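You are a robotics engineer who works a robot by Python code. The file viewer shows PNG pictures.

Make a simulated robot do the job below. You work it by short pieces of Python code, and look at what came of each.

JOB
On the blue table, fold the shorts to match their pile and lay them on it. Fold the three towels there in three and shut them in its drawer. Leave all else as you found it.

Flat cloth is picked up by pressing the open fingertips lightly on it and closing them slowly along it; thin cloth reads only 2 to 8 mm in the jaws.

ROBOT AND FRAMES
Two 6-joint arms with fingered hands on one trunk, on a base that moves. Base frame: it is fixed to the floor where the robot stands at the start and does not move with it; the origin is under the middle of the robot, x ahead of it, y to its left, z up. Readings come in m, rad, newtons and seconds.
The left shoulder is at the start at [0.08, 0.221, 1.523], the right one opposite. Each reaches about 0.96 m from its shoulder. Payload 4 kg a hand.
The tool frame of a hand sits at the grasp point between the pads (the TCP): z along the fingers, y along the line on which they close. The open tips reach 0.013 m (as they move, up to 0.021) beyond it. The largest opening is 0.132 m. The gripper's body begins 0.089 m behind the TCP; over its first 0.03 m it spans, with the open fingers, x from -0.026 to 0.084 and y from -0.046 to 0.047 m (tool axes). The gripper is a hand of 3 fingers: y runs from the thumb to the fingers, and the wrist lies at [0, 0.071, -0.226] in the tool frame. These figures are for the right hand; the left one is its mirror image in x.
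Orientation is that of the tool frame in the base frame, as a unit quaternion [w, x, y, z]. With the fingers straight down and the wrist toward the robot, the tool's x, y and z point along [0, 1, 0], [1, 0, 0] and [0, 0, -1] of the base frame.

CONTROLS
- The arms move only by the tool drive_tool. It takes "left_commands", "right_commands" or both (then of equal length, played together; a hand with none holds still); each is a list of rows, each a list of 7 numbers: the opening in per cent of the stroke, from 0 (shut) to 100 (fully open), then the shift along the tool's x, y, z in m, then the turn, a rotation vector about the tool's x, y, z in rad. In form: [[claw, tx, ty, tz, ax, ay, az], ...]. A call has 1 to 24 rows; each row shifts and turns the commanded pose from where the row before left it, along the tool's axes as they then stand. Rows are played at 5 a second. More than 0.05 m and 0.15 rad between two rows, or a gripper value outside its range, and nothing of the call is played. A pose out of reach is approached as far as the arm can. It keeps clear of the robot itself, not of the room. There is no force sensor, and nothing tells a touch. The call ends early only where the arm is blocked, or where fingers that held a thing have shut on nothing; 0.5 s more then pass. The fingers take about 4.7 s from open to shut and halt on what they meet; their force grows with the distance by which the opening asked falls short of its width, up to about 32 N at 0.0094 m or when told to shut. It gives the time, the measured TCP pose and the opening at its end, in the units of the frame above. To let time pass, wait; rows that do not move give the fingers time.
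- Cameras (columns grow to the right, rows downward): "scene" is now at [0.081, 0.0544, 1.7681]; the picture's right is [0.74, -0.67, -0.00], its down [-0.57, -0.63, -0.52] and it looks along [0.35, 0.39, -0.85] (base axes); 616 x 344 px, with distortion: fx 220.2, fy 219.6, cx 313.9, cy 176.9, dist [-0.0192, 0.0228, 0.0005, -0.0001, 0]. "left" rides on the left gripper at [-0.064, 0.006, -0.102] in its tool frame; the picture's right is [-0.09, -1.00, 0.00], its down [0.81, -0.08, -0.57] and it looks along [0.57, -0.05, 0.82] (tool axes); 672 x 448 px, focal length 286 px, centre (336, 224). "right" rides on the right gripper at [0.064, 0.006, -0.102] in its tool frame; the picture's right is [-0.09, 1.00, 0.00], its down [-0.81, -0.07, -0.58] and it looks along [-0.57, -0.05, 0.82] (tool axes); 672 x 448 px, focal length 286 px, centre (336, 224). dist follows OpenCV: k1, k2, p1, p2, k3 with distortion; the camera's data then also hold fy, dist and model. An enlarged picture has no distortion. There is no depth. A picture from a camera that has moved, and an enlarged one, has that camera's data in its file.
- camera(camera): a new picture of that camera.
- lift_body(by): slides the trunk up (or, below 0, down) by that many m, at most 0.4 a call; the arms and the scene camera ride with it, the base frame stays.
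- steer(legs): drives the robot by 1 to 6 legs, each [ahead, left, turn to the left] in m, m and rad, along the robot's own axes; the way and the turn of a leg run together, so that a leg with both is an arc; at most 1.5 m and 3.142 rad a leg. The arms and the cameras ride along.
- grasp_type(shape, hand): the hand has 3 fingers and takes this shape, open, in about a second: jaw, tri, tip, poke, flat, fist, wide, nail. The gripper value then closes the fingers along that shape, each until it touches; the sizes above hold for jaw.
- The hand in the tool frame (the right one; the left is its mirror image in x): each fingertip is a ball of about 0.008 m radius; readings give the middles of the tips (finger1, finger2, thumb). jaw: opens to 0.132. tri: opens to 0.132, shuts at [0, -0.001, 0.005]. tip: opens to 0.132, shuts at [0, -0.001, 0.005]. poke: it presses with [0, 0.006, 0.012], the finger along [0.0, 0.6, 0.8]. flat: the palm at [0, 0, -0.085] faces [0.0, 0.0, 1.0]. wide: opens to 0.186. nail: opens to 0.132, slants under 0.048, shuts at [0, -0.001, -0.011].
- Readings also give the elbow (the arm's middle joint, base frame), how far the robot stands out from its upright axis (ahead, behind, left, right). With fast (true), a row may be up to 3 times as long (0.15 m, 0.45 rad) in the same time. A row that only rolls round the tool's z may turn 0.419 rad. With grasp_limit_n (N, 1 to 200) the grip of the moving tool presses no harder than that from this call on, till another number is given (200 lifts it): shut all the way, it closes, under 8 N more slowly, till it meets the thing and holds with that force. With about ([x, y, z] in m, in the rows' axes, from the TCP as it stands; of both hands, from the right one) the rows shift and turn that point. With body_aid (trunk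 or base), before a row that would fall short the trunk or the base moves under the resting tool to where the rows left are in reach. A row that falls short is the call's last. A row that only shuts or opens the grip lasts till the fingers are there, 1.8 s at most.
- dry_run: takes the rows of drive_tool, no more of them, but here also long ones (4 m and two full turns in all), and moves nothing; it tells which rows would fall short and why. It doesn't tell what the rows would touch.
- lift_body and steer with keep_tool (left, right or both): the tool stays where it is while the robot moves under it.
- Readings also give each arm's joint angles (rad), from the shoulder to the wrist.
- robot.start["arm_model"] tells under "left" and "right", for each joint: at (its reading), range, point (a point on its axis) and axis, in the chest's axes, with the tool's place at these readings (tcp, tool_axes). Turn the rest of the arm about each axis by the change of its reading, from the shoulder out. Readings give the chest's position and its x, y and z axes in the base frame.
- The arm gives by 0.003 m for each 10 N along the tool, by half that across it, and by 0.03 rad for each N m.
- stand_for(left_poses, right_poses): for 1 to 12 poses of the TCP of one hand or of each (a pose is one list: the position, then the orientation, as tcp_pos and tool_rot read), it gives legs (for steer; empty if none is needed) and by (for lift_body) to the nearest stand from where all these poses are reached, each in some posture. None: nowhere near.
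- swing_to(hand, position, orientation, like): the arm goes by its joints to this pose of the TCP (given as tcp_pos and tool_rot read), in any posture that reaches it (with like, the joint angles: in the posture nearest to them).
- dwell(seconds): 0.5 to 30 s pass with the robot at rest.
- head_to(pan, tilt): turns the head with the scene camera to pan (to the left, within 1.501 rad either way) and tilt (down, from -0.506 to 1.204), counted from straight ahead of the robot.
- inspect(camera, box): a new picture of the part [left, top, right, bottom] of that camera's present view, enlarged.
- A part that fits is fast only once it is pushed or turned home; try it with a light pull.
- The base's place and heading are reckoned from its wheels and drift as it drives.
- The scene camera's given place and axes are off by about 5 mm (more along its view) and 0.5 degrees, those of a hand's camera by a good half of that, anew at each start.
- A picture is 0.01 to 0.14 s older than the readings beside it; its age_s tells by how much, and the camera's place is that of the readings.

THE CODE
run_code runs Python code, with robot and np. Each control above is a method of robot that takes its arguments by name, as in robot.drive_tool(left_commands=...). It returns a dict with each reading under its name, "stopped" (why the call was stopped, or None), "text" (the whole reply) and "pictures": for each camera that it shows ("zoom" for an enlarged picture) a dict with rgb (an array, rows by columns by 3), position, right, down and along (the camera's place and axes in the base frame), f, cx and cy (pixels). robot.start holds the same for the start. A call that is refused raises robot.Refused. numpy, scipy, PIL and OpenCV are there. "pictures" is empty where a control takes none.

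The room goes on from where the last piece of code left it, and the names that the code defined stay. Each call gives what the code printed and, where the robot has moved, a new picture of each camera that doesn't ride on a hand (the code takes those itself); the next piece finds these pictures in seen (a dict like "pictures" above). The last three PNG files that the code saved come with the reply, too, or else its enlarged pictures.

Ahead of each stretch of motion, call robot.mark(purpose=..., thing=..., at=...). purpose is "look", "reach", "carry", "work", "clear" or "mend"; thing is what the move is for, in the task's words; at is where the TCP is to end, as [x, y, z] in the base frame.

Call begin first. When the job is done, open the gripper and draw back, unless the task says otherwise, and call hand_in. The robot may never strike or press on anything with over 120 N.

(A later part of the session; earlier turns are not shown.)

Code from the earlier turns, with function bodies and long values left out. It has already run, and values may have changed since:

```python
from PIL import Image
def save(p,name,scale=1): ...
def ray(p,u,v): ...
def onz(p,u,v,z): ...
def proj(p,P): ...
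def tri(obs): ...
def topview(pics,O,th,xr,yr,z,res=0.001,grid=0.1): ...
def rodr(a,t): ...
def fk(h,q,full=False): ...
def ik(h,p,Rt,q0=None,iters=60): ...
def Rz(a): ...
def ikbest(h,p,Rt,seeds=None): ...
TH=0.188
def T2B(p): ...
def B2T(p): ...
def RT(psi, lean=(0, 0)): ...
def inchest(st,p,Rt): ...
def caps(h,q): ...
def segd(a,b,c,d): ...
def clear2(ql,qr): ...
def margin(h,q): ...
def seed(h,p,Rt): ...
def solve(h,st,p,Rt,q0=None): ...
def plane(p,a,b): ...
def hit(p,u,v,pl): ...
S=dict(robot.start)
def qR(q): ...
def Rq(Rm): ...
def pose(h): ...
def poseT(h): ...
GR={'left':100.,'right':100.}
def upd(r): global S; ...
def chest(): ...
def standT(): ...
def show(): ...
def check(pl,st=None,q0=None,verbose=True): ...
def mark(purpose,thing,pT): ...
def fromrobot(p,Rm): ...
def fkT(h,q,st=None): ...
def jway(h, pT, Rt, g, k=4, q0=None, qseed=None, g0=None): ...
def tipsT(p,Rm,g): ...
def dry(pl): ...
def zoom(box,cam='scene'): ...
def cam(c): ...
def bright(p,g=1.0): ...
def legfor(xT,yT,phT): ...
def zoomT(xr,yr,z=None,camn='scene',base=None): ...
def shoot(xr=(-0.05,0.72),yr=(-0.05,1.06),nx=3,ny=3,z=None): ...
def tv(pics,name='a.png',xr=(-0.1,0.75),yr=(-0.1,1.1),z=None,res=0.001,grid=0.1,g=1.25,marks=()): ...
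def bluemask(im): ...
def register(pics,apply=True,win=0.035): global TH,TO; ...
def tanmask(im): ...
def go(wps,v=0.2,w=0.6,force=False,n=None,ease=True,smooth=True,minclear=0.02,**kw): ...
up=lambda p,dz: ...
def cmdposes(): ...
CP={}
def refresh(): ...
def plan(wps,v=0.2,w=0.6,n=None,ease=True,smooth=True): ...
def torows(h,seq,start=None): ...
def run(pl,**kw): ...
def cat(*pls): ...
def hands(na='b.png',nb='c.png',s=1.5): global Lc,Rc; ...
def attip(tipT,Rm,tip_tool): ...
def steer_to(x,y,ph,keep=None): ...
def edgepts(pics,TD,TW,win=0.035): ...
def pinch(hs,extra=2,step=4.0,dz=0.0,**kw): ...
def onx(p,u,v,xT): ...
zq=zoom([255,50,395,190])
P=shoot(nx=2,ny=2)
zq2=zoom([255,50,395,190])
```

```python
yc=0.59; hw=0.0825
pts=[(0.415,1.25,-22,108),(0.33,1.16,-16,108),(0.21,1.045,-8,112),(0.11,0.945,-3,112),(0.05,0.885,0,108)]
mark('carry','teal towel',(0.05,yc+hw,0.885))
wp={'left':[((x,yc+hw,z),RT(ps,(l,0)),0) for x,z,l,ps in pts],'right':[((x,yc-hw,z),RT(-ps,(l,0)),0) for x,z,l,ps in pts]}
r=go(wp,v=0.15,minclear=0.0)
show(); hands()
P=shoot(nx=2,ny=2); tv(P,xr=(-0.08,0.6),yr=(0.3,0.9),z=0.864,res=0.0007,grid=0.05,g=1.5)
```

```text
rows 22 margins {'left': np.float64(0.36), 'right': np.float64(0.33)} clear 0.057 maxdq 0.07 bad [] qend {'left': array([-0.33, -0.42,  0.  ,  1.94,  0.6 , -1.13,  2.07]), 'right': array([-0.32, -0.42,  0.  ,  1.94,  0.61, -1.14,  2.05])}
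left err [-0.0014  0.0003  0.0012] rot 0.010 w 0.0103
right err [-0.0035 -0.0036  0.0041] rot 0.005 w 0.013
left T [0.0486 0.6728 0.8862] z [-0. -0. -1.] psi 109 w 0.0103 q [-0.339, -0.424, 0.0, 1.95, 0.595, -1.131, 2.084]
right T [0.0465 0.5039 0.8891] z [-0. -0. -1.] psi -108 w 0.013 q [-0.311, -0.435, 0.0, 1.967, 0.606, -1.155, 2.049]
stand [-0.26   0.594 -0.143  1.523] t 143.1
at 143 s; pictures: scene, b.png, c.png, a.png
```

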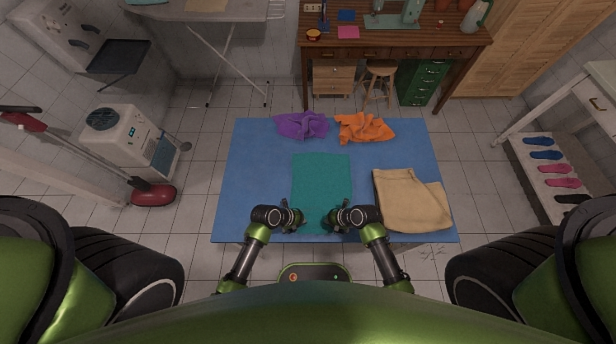

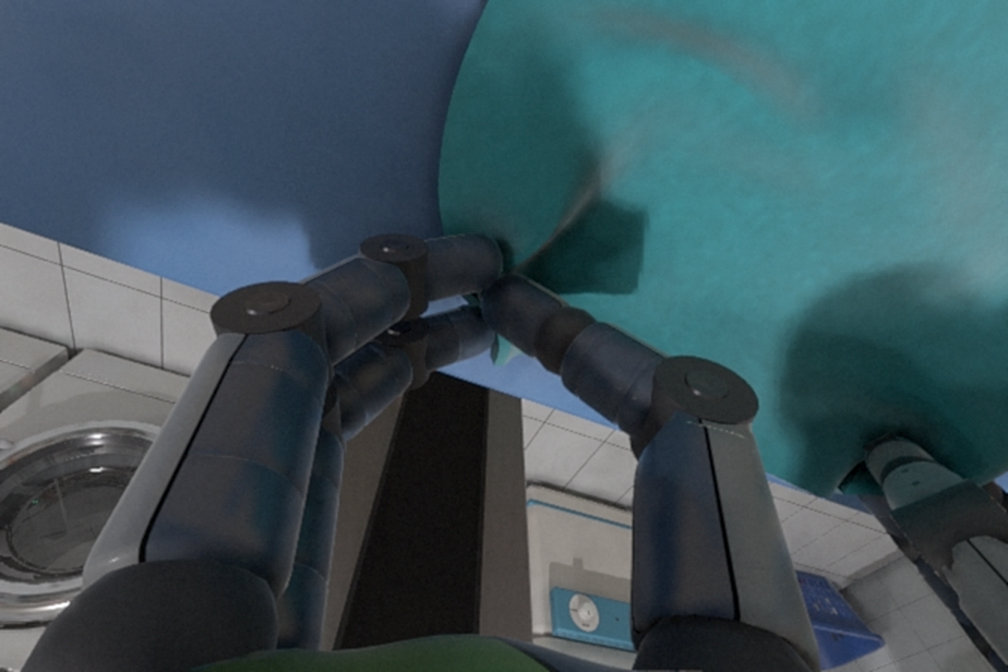

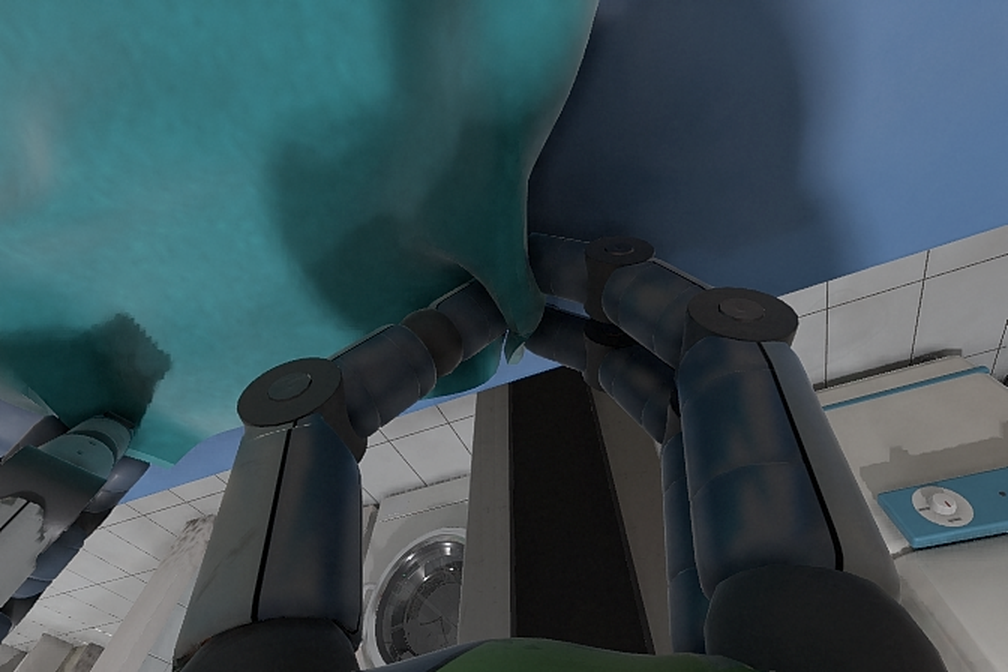

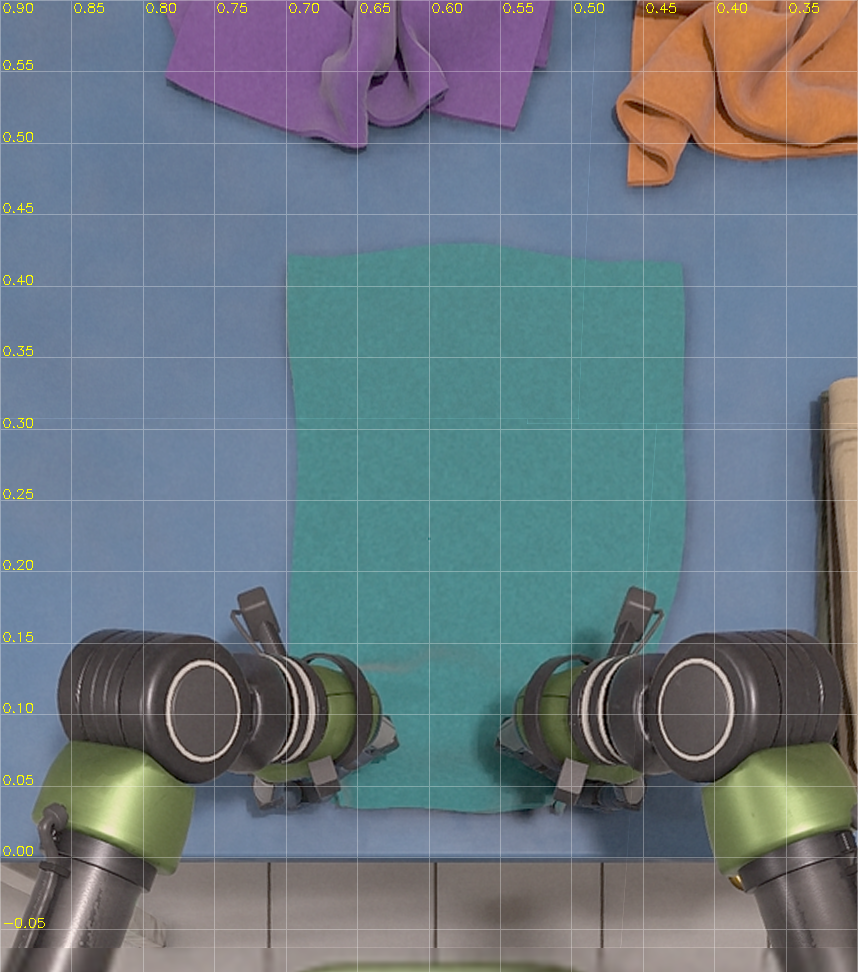

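```python
refresh(); pL=CP['left'][0].copy(); pR=CP['right'][0].copy()
pL[2]=pR[2]=0.8755
dL=np.array([np.cos(np.radians(100)),np.sin(np.radians(100)),0]); dR=dL*[1,-1,1]
mark('work','teal towel',pL+0.02*dL)
r=go({'left':[(pL,RT(102),0),(pL+0.002*dL,RT(102),8),(pL+0.018*dL,RT(102),34),(pL+0.012*dL+[0.004,0,0.035],RT(120),34)],
      'right':[(pR,RT(-102),0),(pR+0.002*dR,RT(-102),8),(pR+0.024*dR,RT(-102),40),(pR+0.03*dR+[0.004,0,0.035],RT(-120),34)]},v=0.08,ease=False,minclear=0.0)
hands()
P=shoot(nx=2,ny=2); 
a=tv([Lc],'a.png',xr=(-0.02,0.14),yr=(0.58,0.76),z=0.864,res=0.0003,grid=0.02,g=1.5); b=tv([Rc],'a.png',xr=(-0.02,0.14),yr=(0.38,0.56),z=0.864,res=0.0003,grid=0.02,g=1.5)
Image.fromarray(np.hstack([a,b])).save('a.png')
```

```text
rows 14 margins {'left': np.float64(0.53), 'right': np.float64(0.5)} clear 0.069 maxdq 0.17 bad [] qend {'left': array([-0.33, -0.46,  0.  ,  2.04,  0.5 , -1.07,  2.3 ]), 'right': array([-0.21, -0.49,  0.  ,  2.06,  0.56, -1.13,  2.17])}
left err [0.0002 0.001  0.0002] rot 0.005 w 0.043
right err [ 0.0002 -0.      0.0003] rot 0.012 w 0.0451
at 148 s; pictures: scene, b.png, c.png, a.png
```

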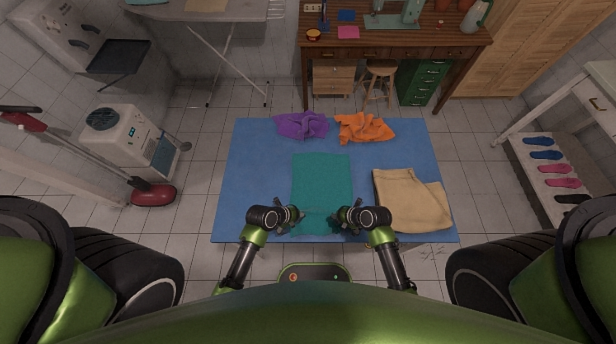

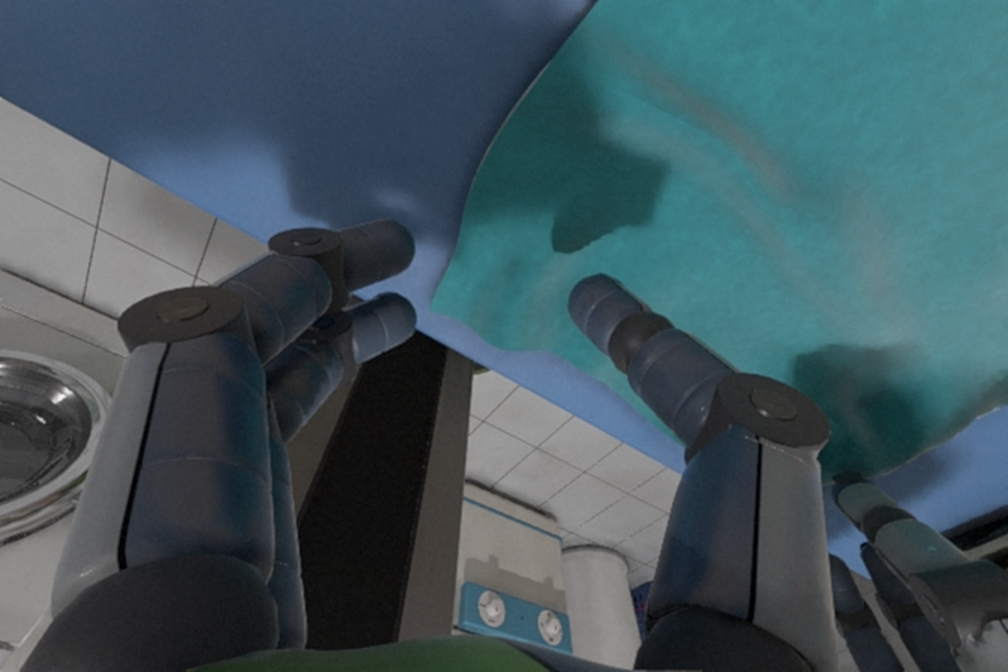

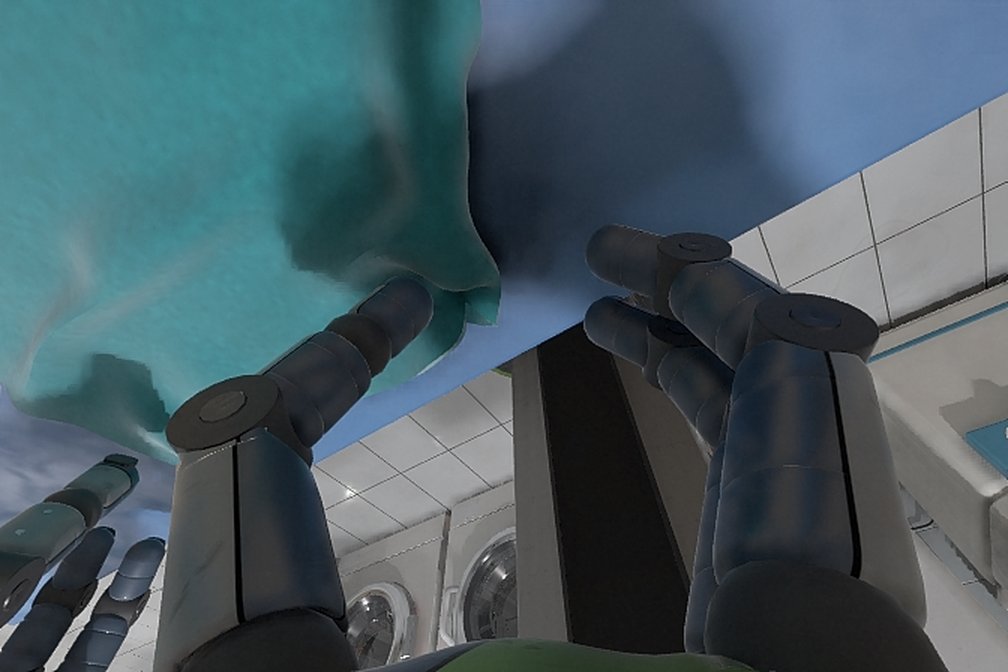

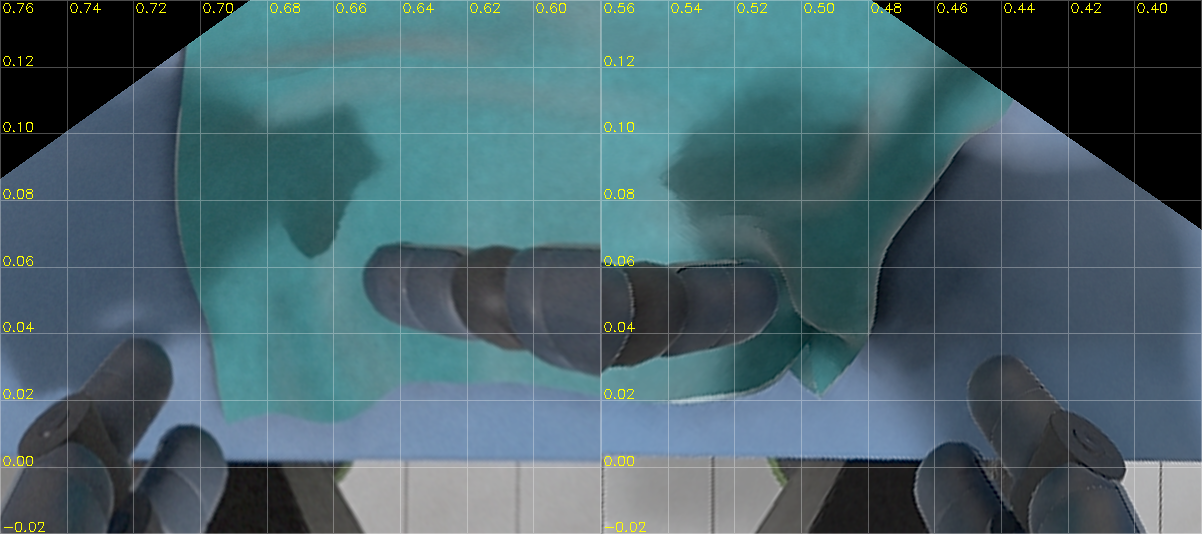

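```python
save(bright(zoomT((0.0,0.14),(0.42,0.6),0.88),1.6),'a.png',1.7)
save(bright(zoom([200,100,400,280],'right'),1.7),'b.png',1.5)
save(bright(zoom([500,220,672,380],'left'),1.7),'c.png',1.5)
```

```text
at 148 s; pictures: a.png, b.png, c.png
```

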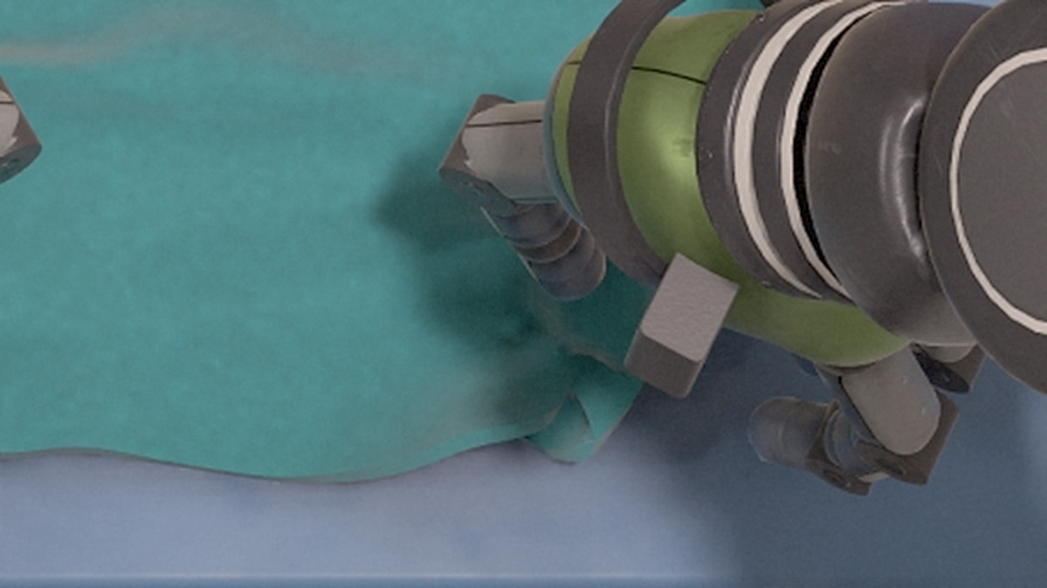

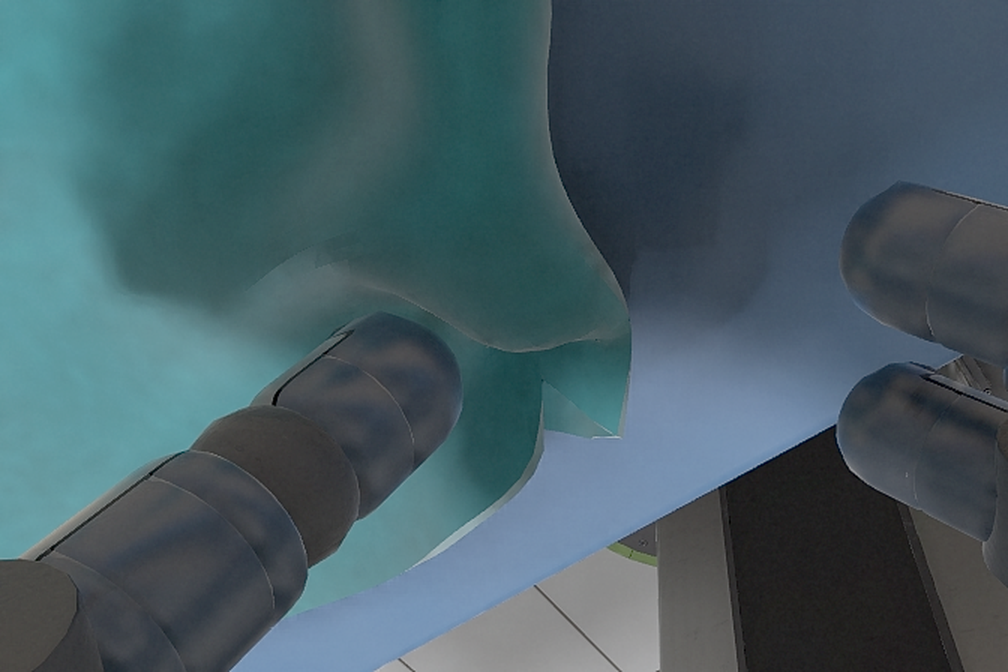

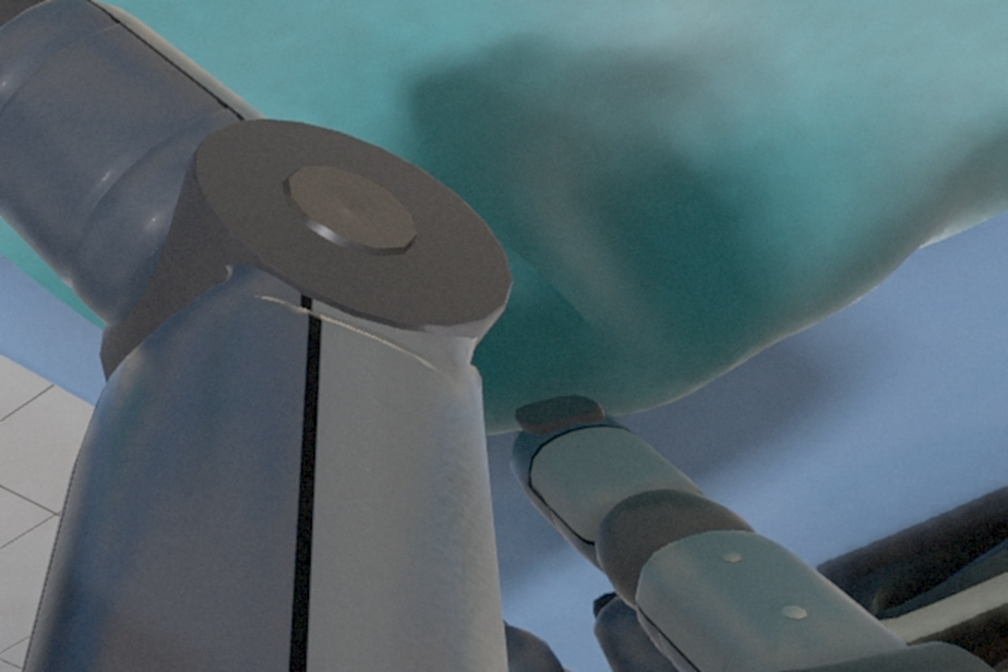

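```python
mark('mend','teal towel',(0.20,0.725,0.875))
refresh()
r=go({'left':[((0.16,0.665,0.905),RT(135),34),((0.20,0.662,0.885),RT(135),34),((0.20,0.662,0.8745),RT(135),34),((0.20,0.725,0.8745),RT(135),34),((0.195,0.73,0.895),RT(135),34),((0.09,0.735,0.915),RT(135),34)],
      'right':[((0.06,0.48,0.93),RT(-125),34),(None,None,None),(None,None,None),(None,None,None),(None,None,None),((0.06,0.50,0.925),RT(-130),34)]},v=0.1,minclear=0.0)
hands()
P=shoot(nx=2,ny=2); tv(P,xr=(-0.08,0.6),yr=(0.3,0.9),z=0.864,res=0.0007,grid=0.05,g=1.5)
```

```text
rows 20 margins {'left': np.float64(0.42), 'right': np.float64(0.46)} clear 0.102 maxdq 0.08 bad [] qend {'left': array([-0.12, -0.42,  0.  ,  2.03,  0.47, -1.07,  2.37]), 'right': array([-0.36, -0.46,  0.  ,  2.08,  0.38, -1.03,  2.53])}
left err [-0.0001  0.0003 -0.0001] rot 0.004 w 0.0448
right err [-0.0001  0.0001 -0.0007] rot 0.013 w 0.0451
at 152 s; pictures: scene, b.png, c.png, a.png
```

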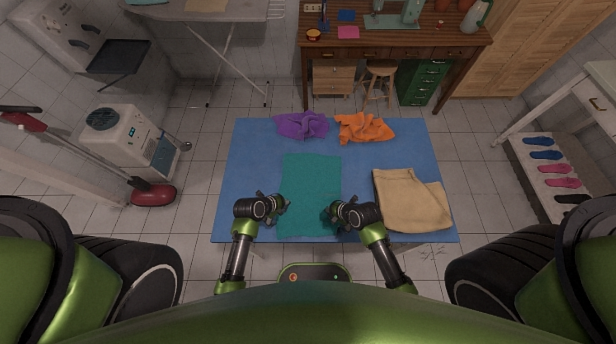

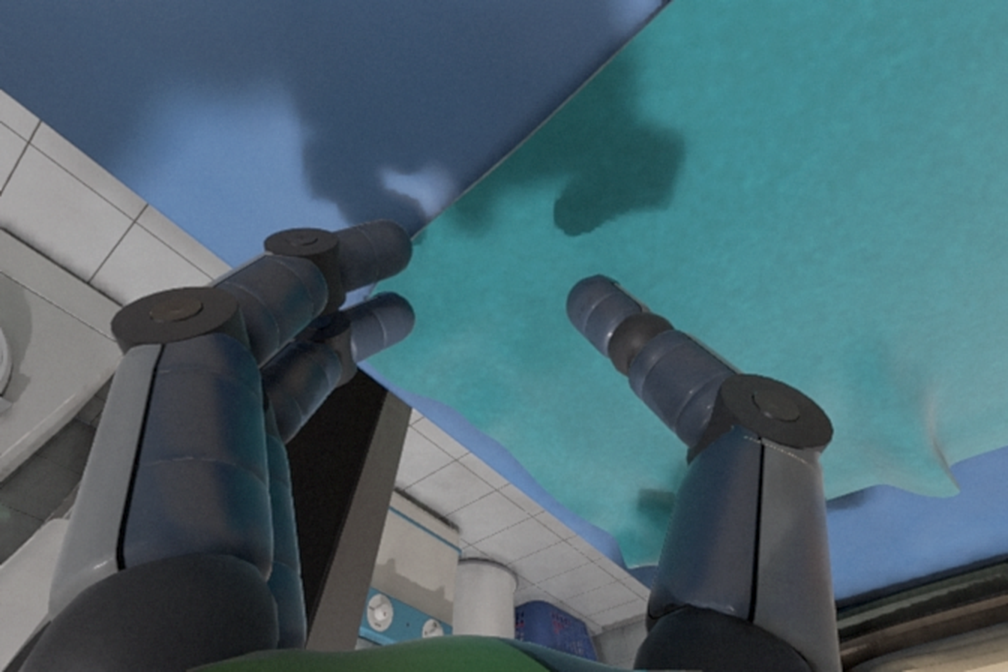

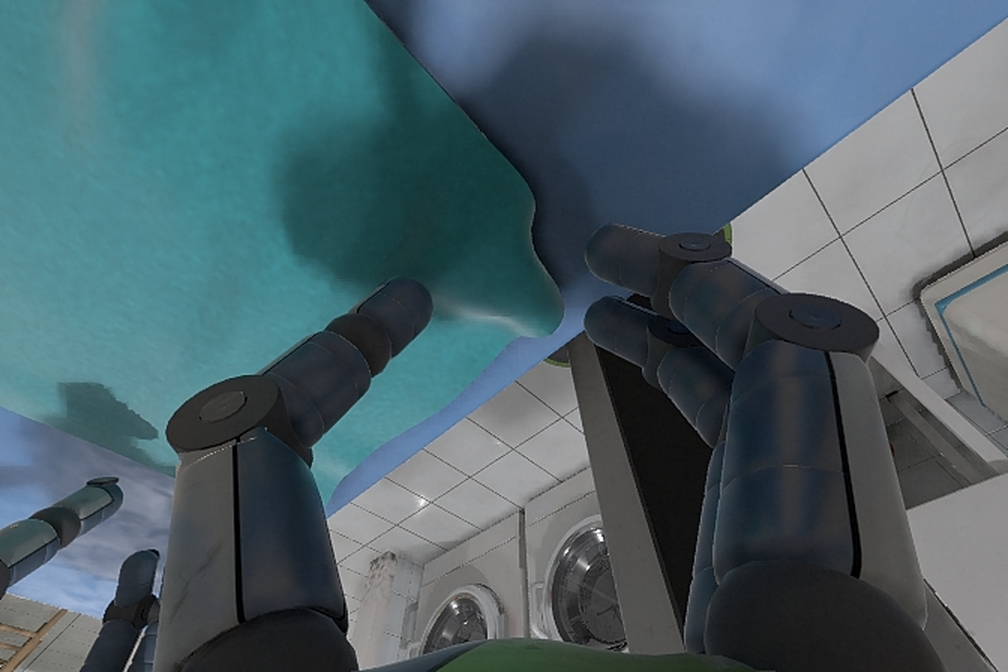

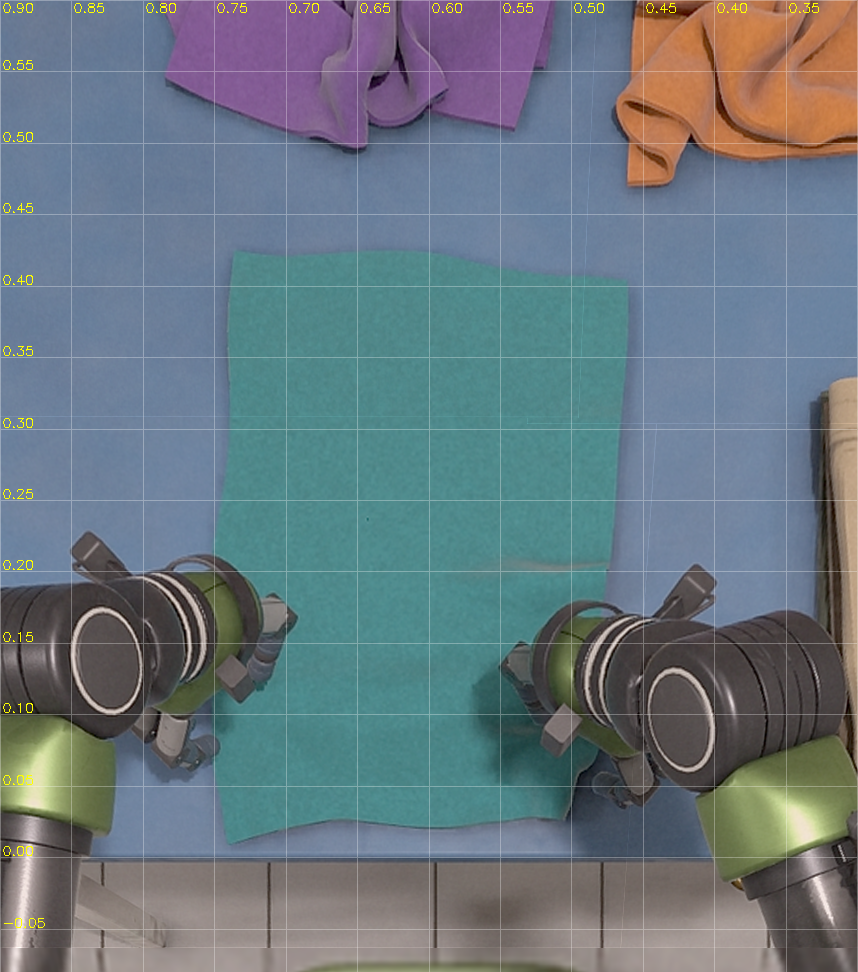

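```python
def udir(psi): return np.array([np.cos(np.radians(psi)),np.sin(np.radians(psi)),0.])
def halfspan(g): return 0.009+0.066*g/100
def pinch2(hs,still=1.0,extra=2,step=4.0,dz=0.0,**kw):
    # close while the TCP follows the thumb (still=1: thumb stays, 0: symmetric, -1: fingers stay)
    refresh(); g0=max(GR[h] for h in hs); n=int(np.ceil(g0/step)); pl={}
    for h in hs:
        p,Rm=CP[h]; y=Rm[:,1].copy(); y[2]=0; y/=np.linalg.norm(y); s=still[h] if isinstance(still,dict) else still
        gs=list(np.linspace(GR[h],0,n+1)[1:])+[0]*extra
        pl[h]=[(p-y*s*(halfspan(GR[h])-halfspan(max(g,3)))+[0,0,dz],Rm,g) for g in gs]
    return run(pl,**kw)
cL=np.array([0.043,0.711,0.8715]); cR=np.array([0.051,0.527,0.8715])
mark('reach','teal towel',cL)
r=go({'left':[(up(cL,0.025),RT(135),34),(cL,RT(135),34)],'right':[(up(cR,0.03),RT(-131),34),(cR,RT(-131),34)]},v=0.1,minclear=0.0)
if r:
    pinch2(('left','right'),still=0.8); hands(); show()
```

```text
rows 7 margins {'left': np.float64(0.5), 'right': np.float64(0.32)} clear 0.084 maxdq 0.06 bad [] qend {'left': array([-0.29, -0.51,  0.  ,  1.96,  0.42, -0.85,  2.46]), 'right': array([-0.5 , -0.43,  0.  ,  1.91,  0.31, -0.84,  2.66])}
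left err [-0.0009 -0.0002  0.0047] rot 0.006 w 0.046
right err [-0.0007  0.0002  0.0052] rot 0.011 w 0.0458
left err [-0.0006  0.      0.0004] rot 0.005 w 0.006
right err [-0.0002 -0.0002  0.0028] rot 0.015 w 0.014
left T [0.0537 0.6992 0.8723] z [ 0.  0. -1.] psi 135 w 0.006 q [-0.335, -0.482, 0.0, 1.943, 0.379, -0.85, 2.527]
right T [0.0606 0.5387 0.8744] z [-0.01 -0.01 -1.  ] psi -131 w 0.014 q [-0.529, -0.394, 0.0, 1.897, 0.279, -0.864, 2.695]
stand [-0.261  0.594 -0.143  1.523] t 156.4
at 156 s; pictures: scene, b.png, c.png
```

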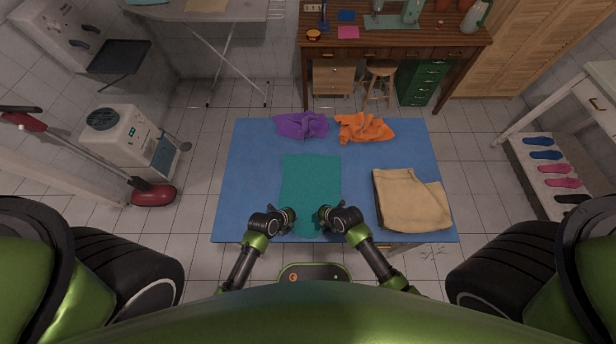

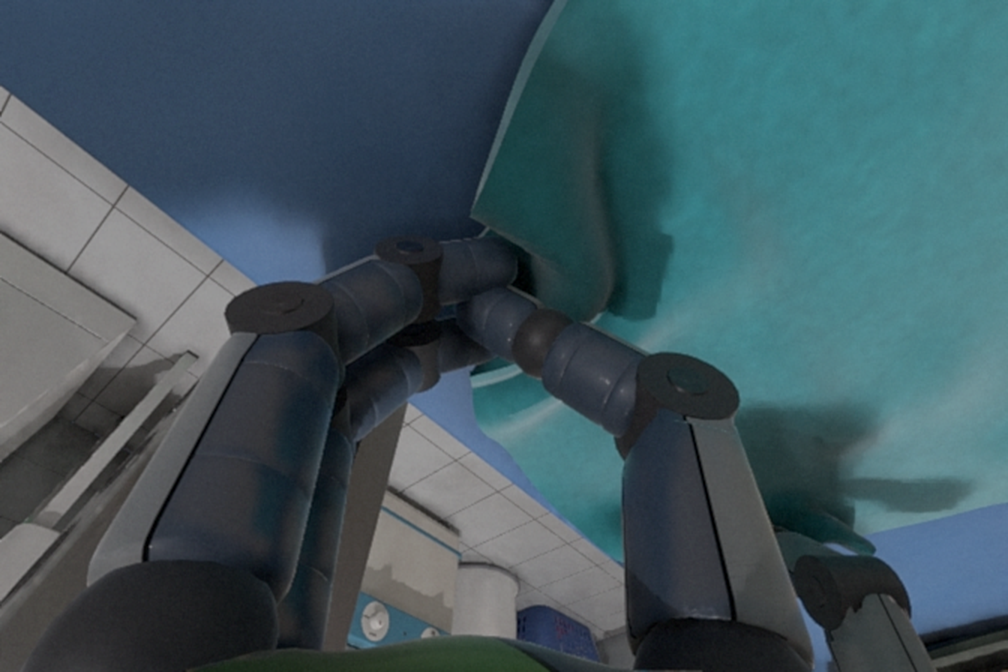

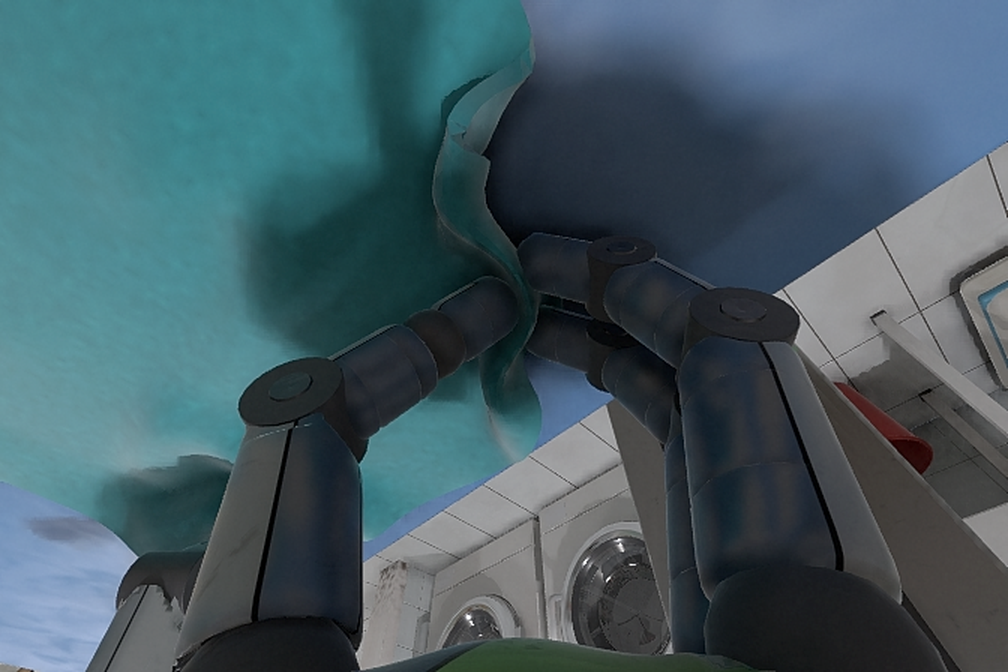

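```python
print(poseT('left')[1],poseT('right')[1])
mark('mend','teal towel',(0.05,0.70,0.905))
r=go({'left':[((0.052,0.70,0.892),RT(135),10),((0.05,0.702,0.905),RT(135),44)]},v=0.08,ease=False,minclear=0.0)
hands(); tv([Lc],'a.png',xr=(-0.02,0.16),yr=(0.58,0.80),z=0.864,res=0.0003,grid=0.02,g=1.5)
```

```text
[[-0.7075 -0.7067  0.0032]
 [-0.7067  0.7075  0.0031]
 [-0.0045 -0.     -1.    ]] [[ 0.7596 -0.6504 -0.0087]
 [-0.6504 -0.7595 -0.0092]
 [-0.0006  0.0126 -0.9999]]
rows 11 margins {'left': np.float64(0.45)} clear 0.060 maxdq 0.03 bad [] qend {'left': array([-0.32, -0.51,  0.  ,  2.05,  0.37, -0.94,  2.55])}
left err [-0.0007  0.0005 -0.0002] rot 0.004 w 0.0572
at 159 s; pictures: scene, b.png, c.png, a.png
```

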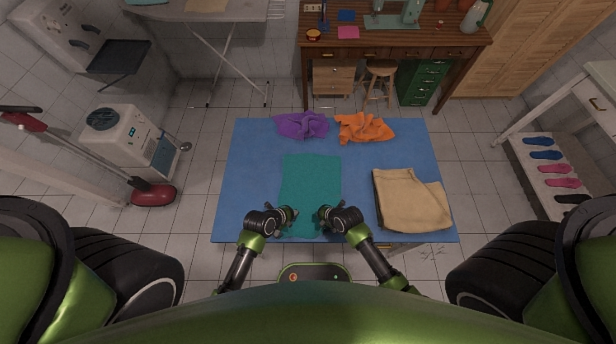

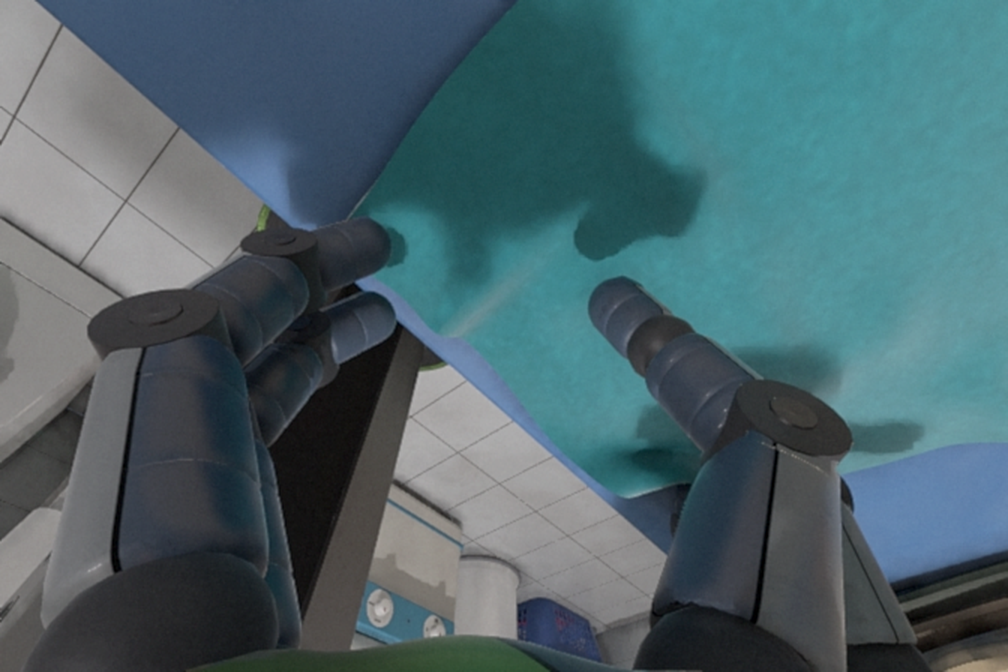

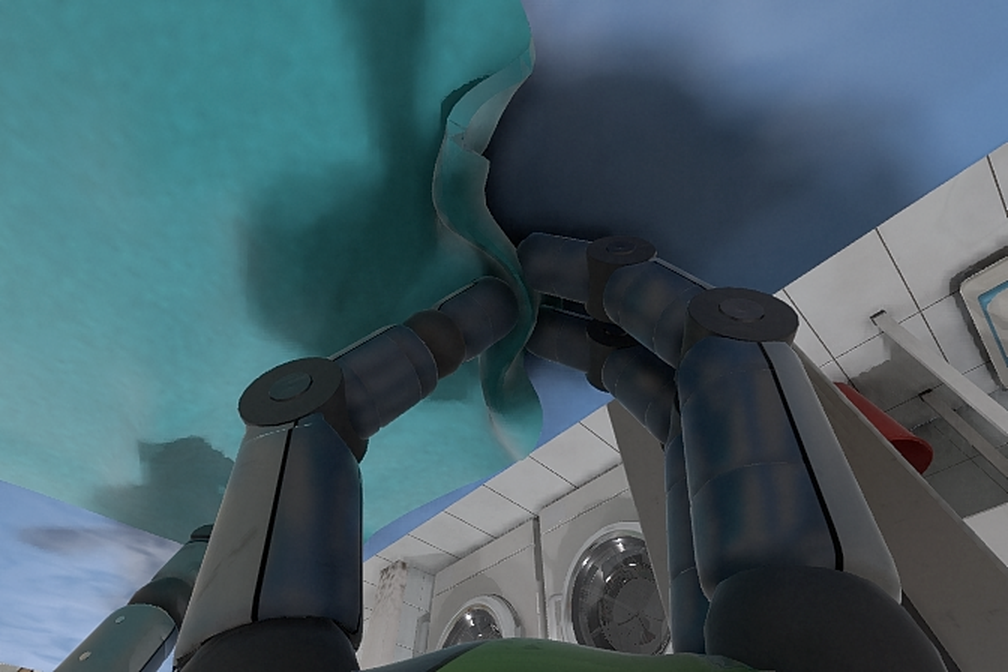

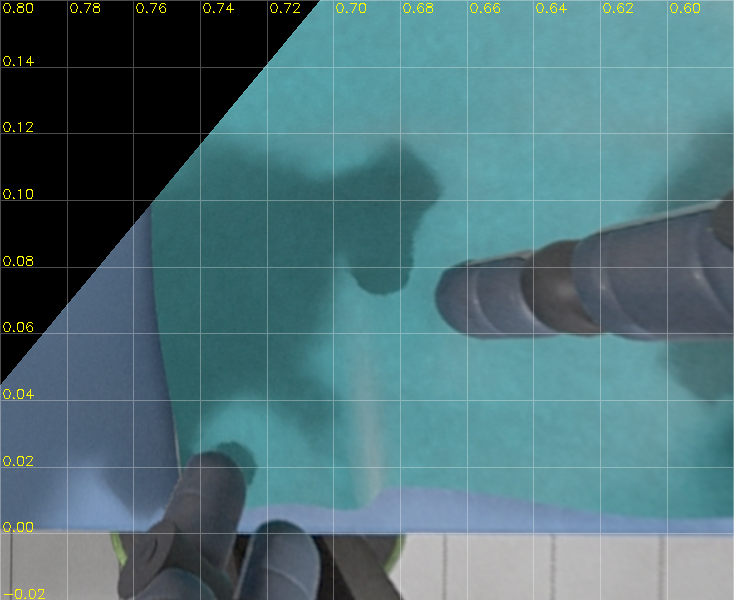

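```python
TILT={'left':1.3,'right':0.3}
def RG(h,psi): u=udir(psi); return RT(psi,(-TILT[h]*u[0],-TILT[h]*u[1]))
cL=np.array([0.041,0.708,0.870])
mark('reach','teal towel',cL)
r=go({'left':[(up(cL,0.018),RG('left',135),39),(cL,RG('left',135),39)]},v=0.08,minclear=0.0)
if r:
    pinch2(('left',),still=0.5); hands(); show()
```

```text
rows 5 margins {'left': np.float64(0.45)} clear 0.066 maxdq 0.03 bad [] qend {'left': array([-0.32, -0.51,  0.  ,  1.95,  0.38, -0.86,  2.51])}
left err [ 0.0008 -0.0007  0.0061] rot 0.008 w 0.0514
left err [-0.0006  0.001   0.0029] rot 0.009 w 0.0092
left T [0.0493 0.7006 0.8732] z [-0.01  0.02 -1.  ] psi 135 w 0.0092 q [-0.349, -0.482, 0.0, 1.95, 0.342, -0.871, 2.569]
right T [0.0606 0.5387 0.8746] z [-0.01 -0.01 -1.  ] psi -131 w 0.0136 q [-0.529, -0.393, 0.0, 1.895, 0.279, -0.864, 2.695]
stand [-0.261  0.594 -0.143  1.523] t 163.9
at 164 s; pictures: scene, b.png, c.png
```

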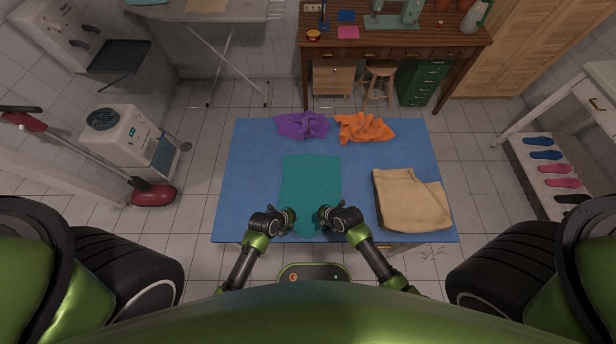

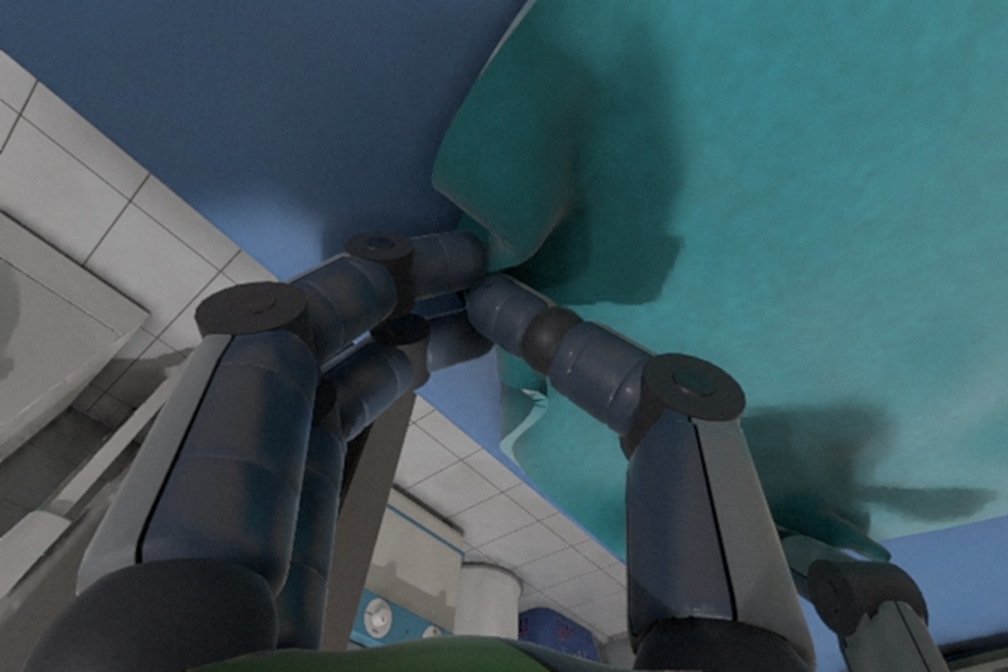

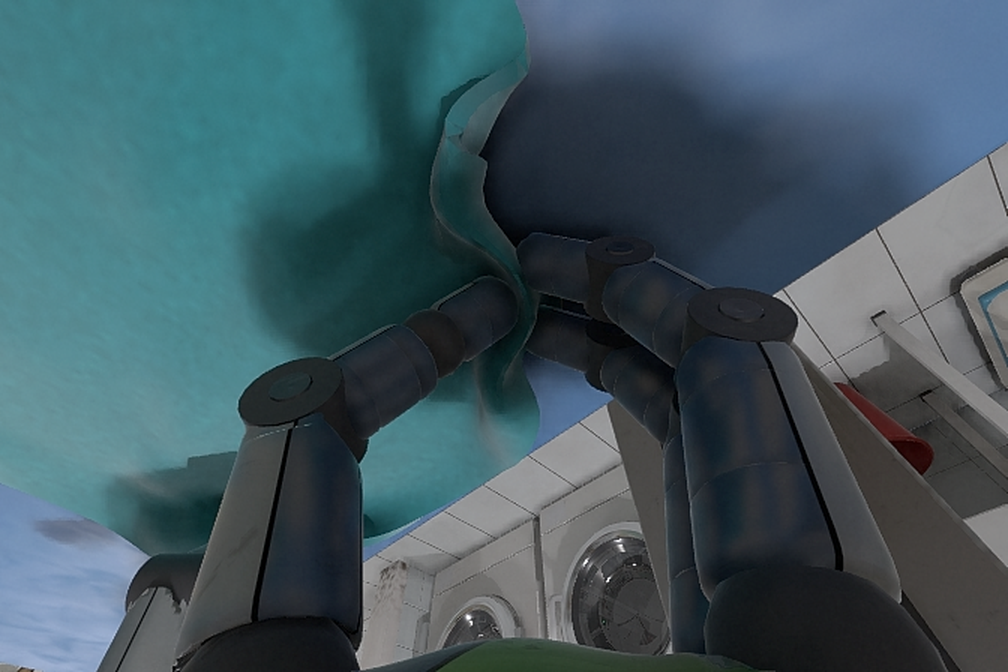

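```python
mark('work','teal towel',(0.22,0.70,0.89))
r=go({'left':[((0.066,0.699,0.915),RT(134,(3,0)),0)],'right':[((0.075,0.537,0.912),RT(-131,(3,0)),0)]},v=0.08,minclear=0.0)
hands(); print(S['left_fingertips'])
```

```text
rows 5 margins {'left': np.float64(0.45), 'right': np.float64(0.31)} clear 0.059 maxdq 0.06 bad [] qend {'left': array([-0.29, -0.43,  0.  ,  2.04,  0.39, -1.06,  2.55]), 'right': array([-0.47, -0.35,  0.  ,  1.98,  0.31, -1.03,  2.69])}
left err [ 0.0002  0.0007 -0.0001] rot 0.008 w 0.005
right err [ 0.0014  0.0003 -0.0002] rot 0.011 w 0.0128
[[-0.0119, 0.0075, 0.0035], [0.0123, 0.0039, 0.0012], [0.0005, -0.0016, -0.0002]]
at 166 s; pictures: scene, b.png, c.png
```

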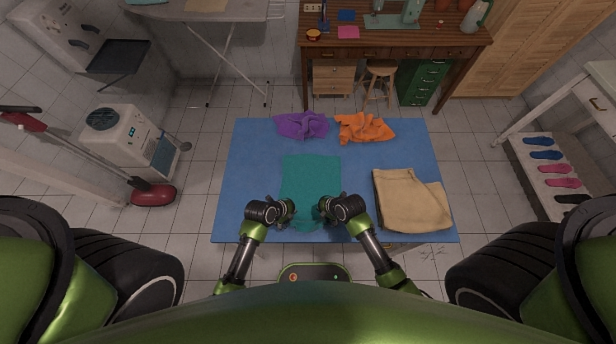

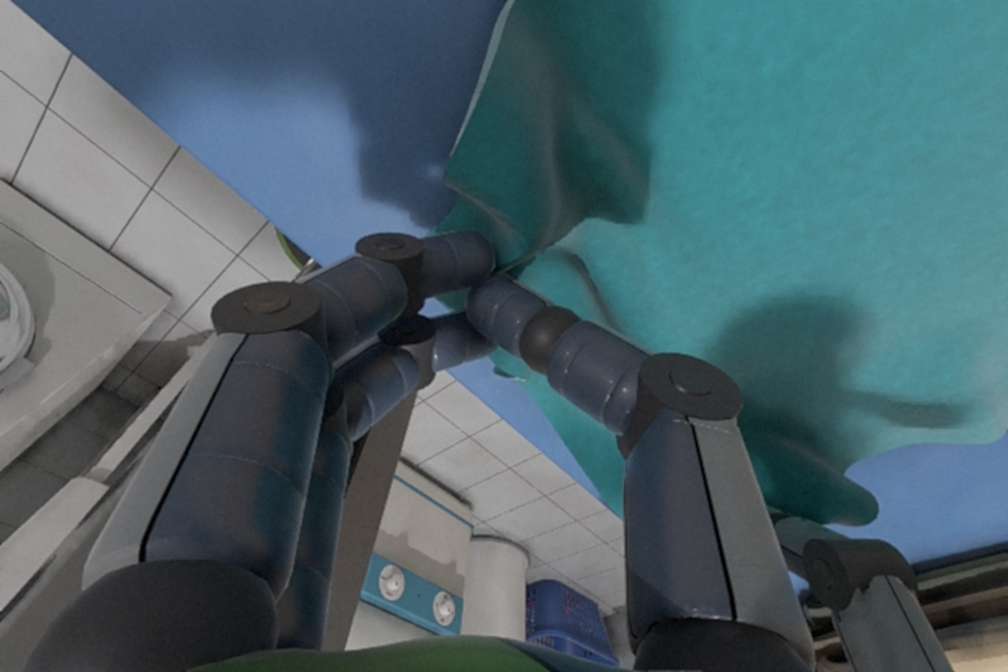

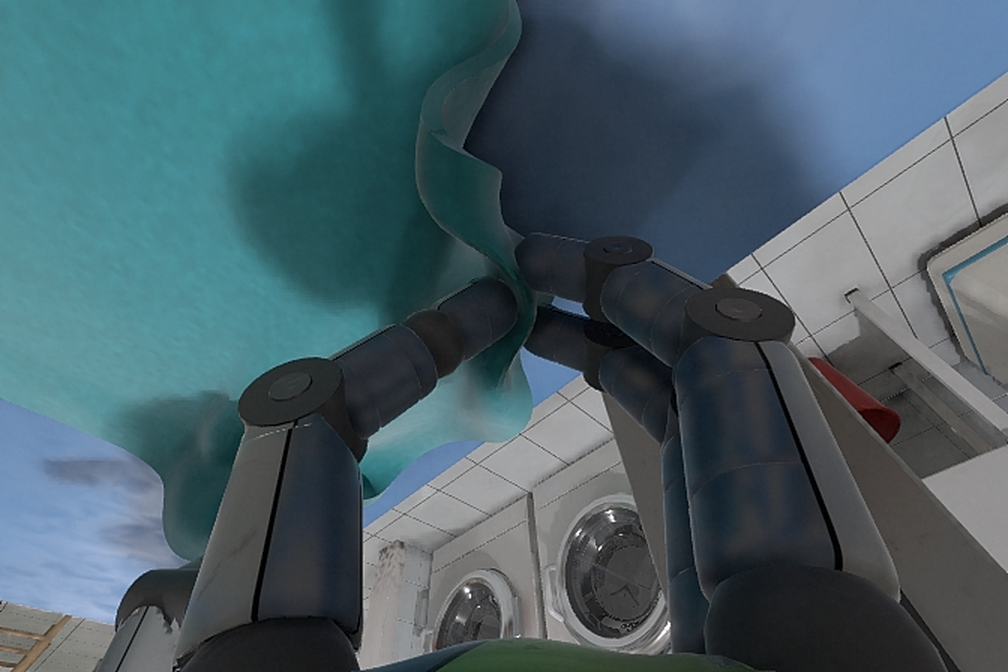

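```python
mark('work','teal towel',(0.229,0.693,0.887))
r=go({'left':[((0.10,0.698,0.938),RT(134,(8,0)),0),((0.145,0.696,0.945),RT(133,(16,0)),0),((0.195,0.694,0.925),RT(132,(24,0)),0),((0.229,0.693,0.887),RT(132,(30,0)),0)],
      'right':[((0.105,0.536,0.93),RT(-131,(8,0)),0),((0.143,0.534,0.936),RT(-131,(16,0)),0),((0.19,0.532,0.918),RT(-132,(24,0)),0),((0.219,0.531,0.887),RT(-132,(30,0)),0)]},v=0.1,minclear=0.0)
hands(); P=shoot(xr=(0,0.5),yr=(0.4,0.85),nx=1,ny=1); tv(P,xr=(-0.02,0.5),yr=(0.38,0.86),z=0.868,res=0.0006,grid=0.05,g=1.5)
```

```text
rows 12 margins {'left': np.float64(0.4), 'right': np.float64(0.32)} clear 0.062 maxdq 0.13 bad [] qend {'left': array([-0.14,  0.31,  0.  ,  1.16,  0.5 , -1.43,  2.52]), 'right': array([-0.23,  0.31,  0.  ,  1.17,  0.5 , -1.39,  2.59])}
left err [ 0.0002  0.0005 -0.0004] rot 0.005 w 0.0022
right err [ 0.0002  0.0003 -0.0006] rot 0.011 w 0.0125
at 168 s; pictures: scene, b.png, c.png, a.png
```

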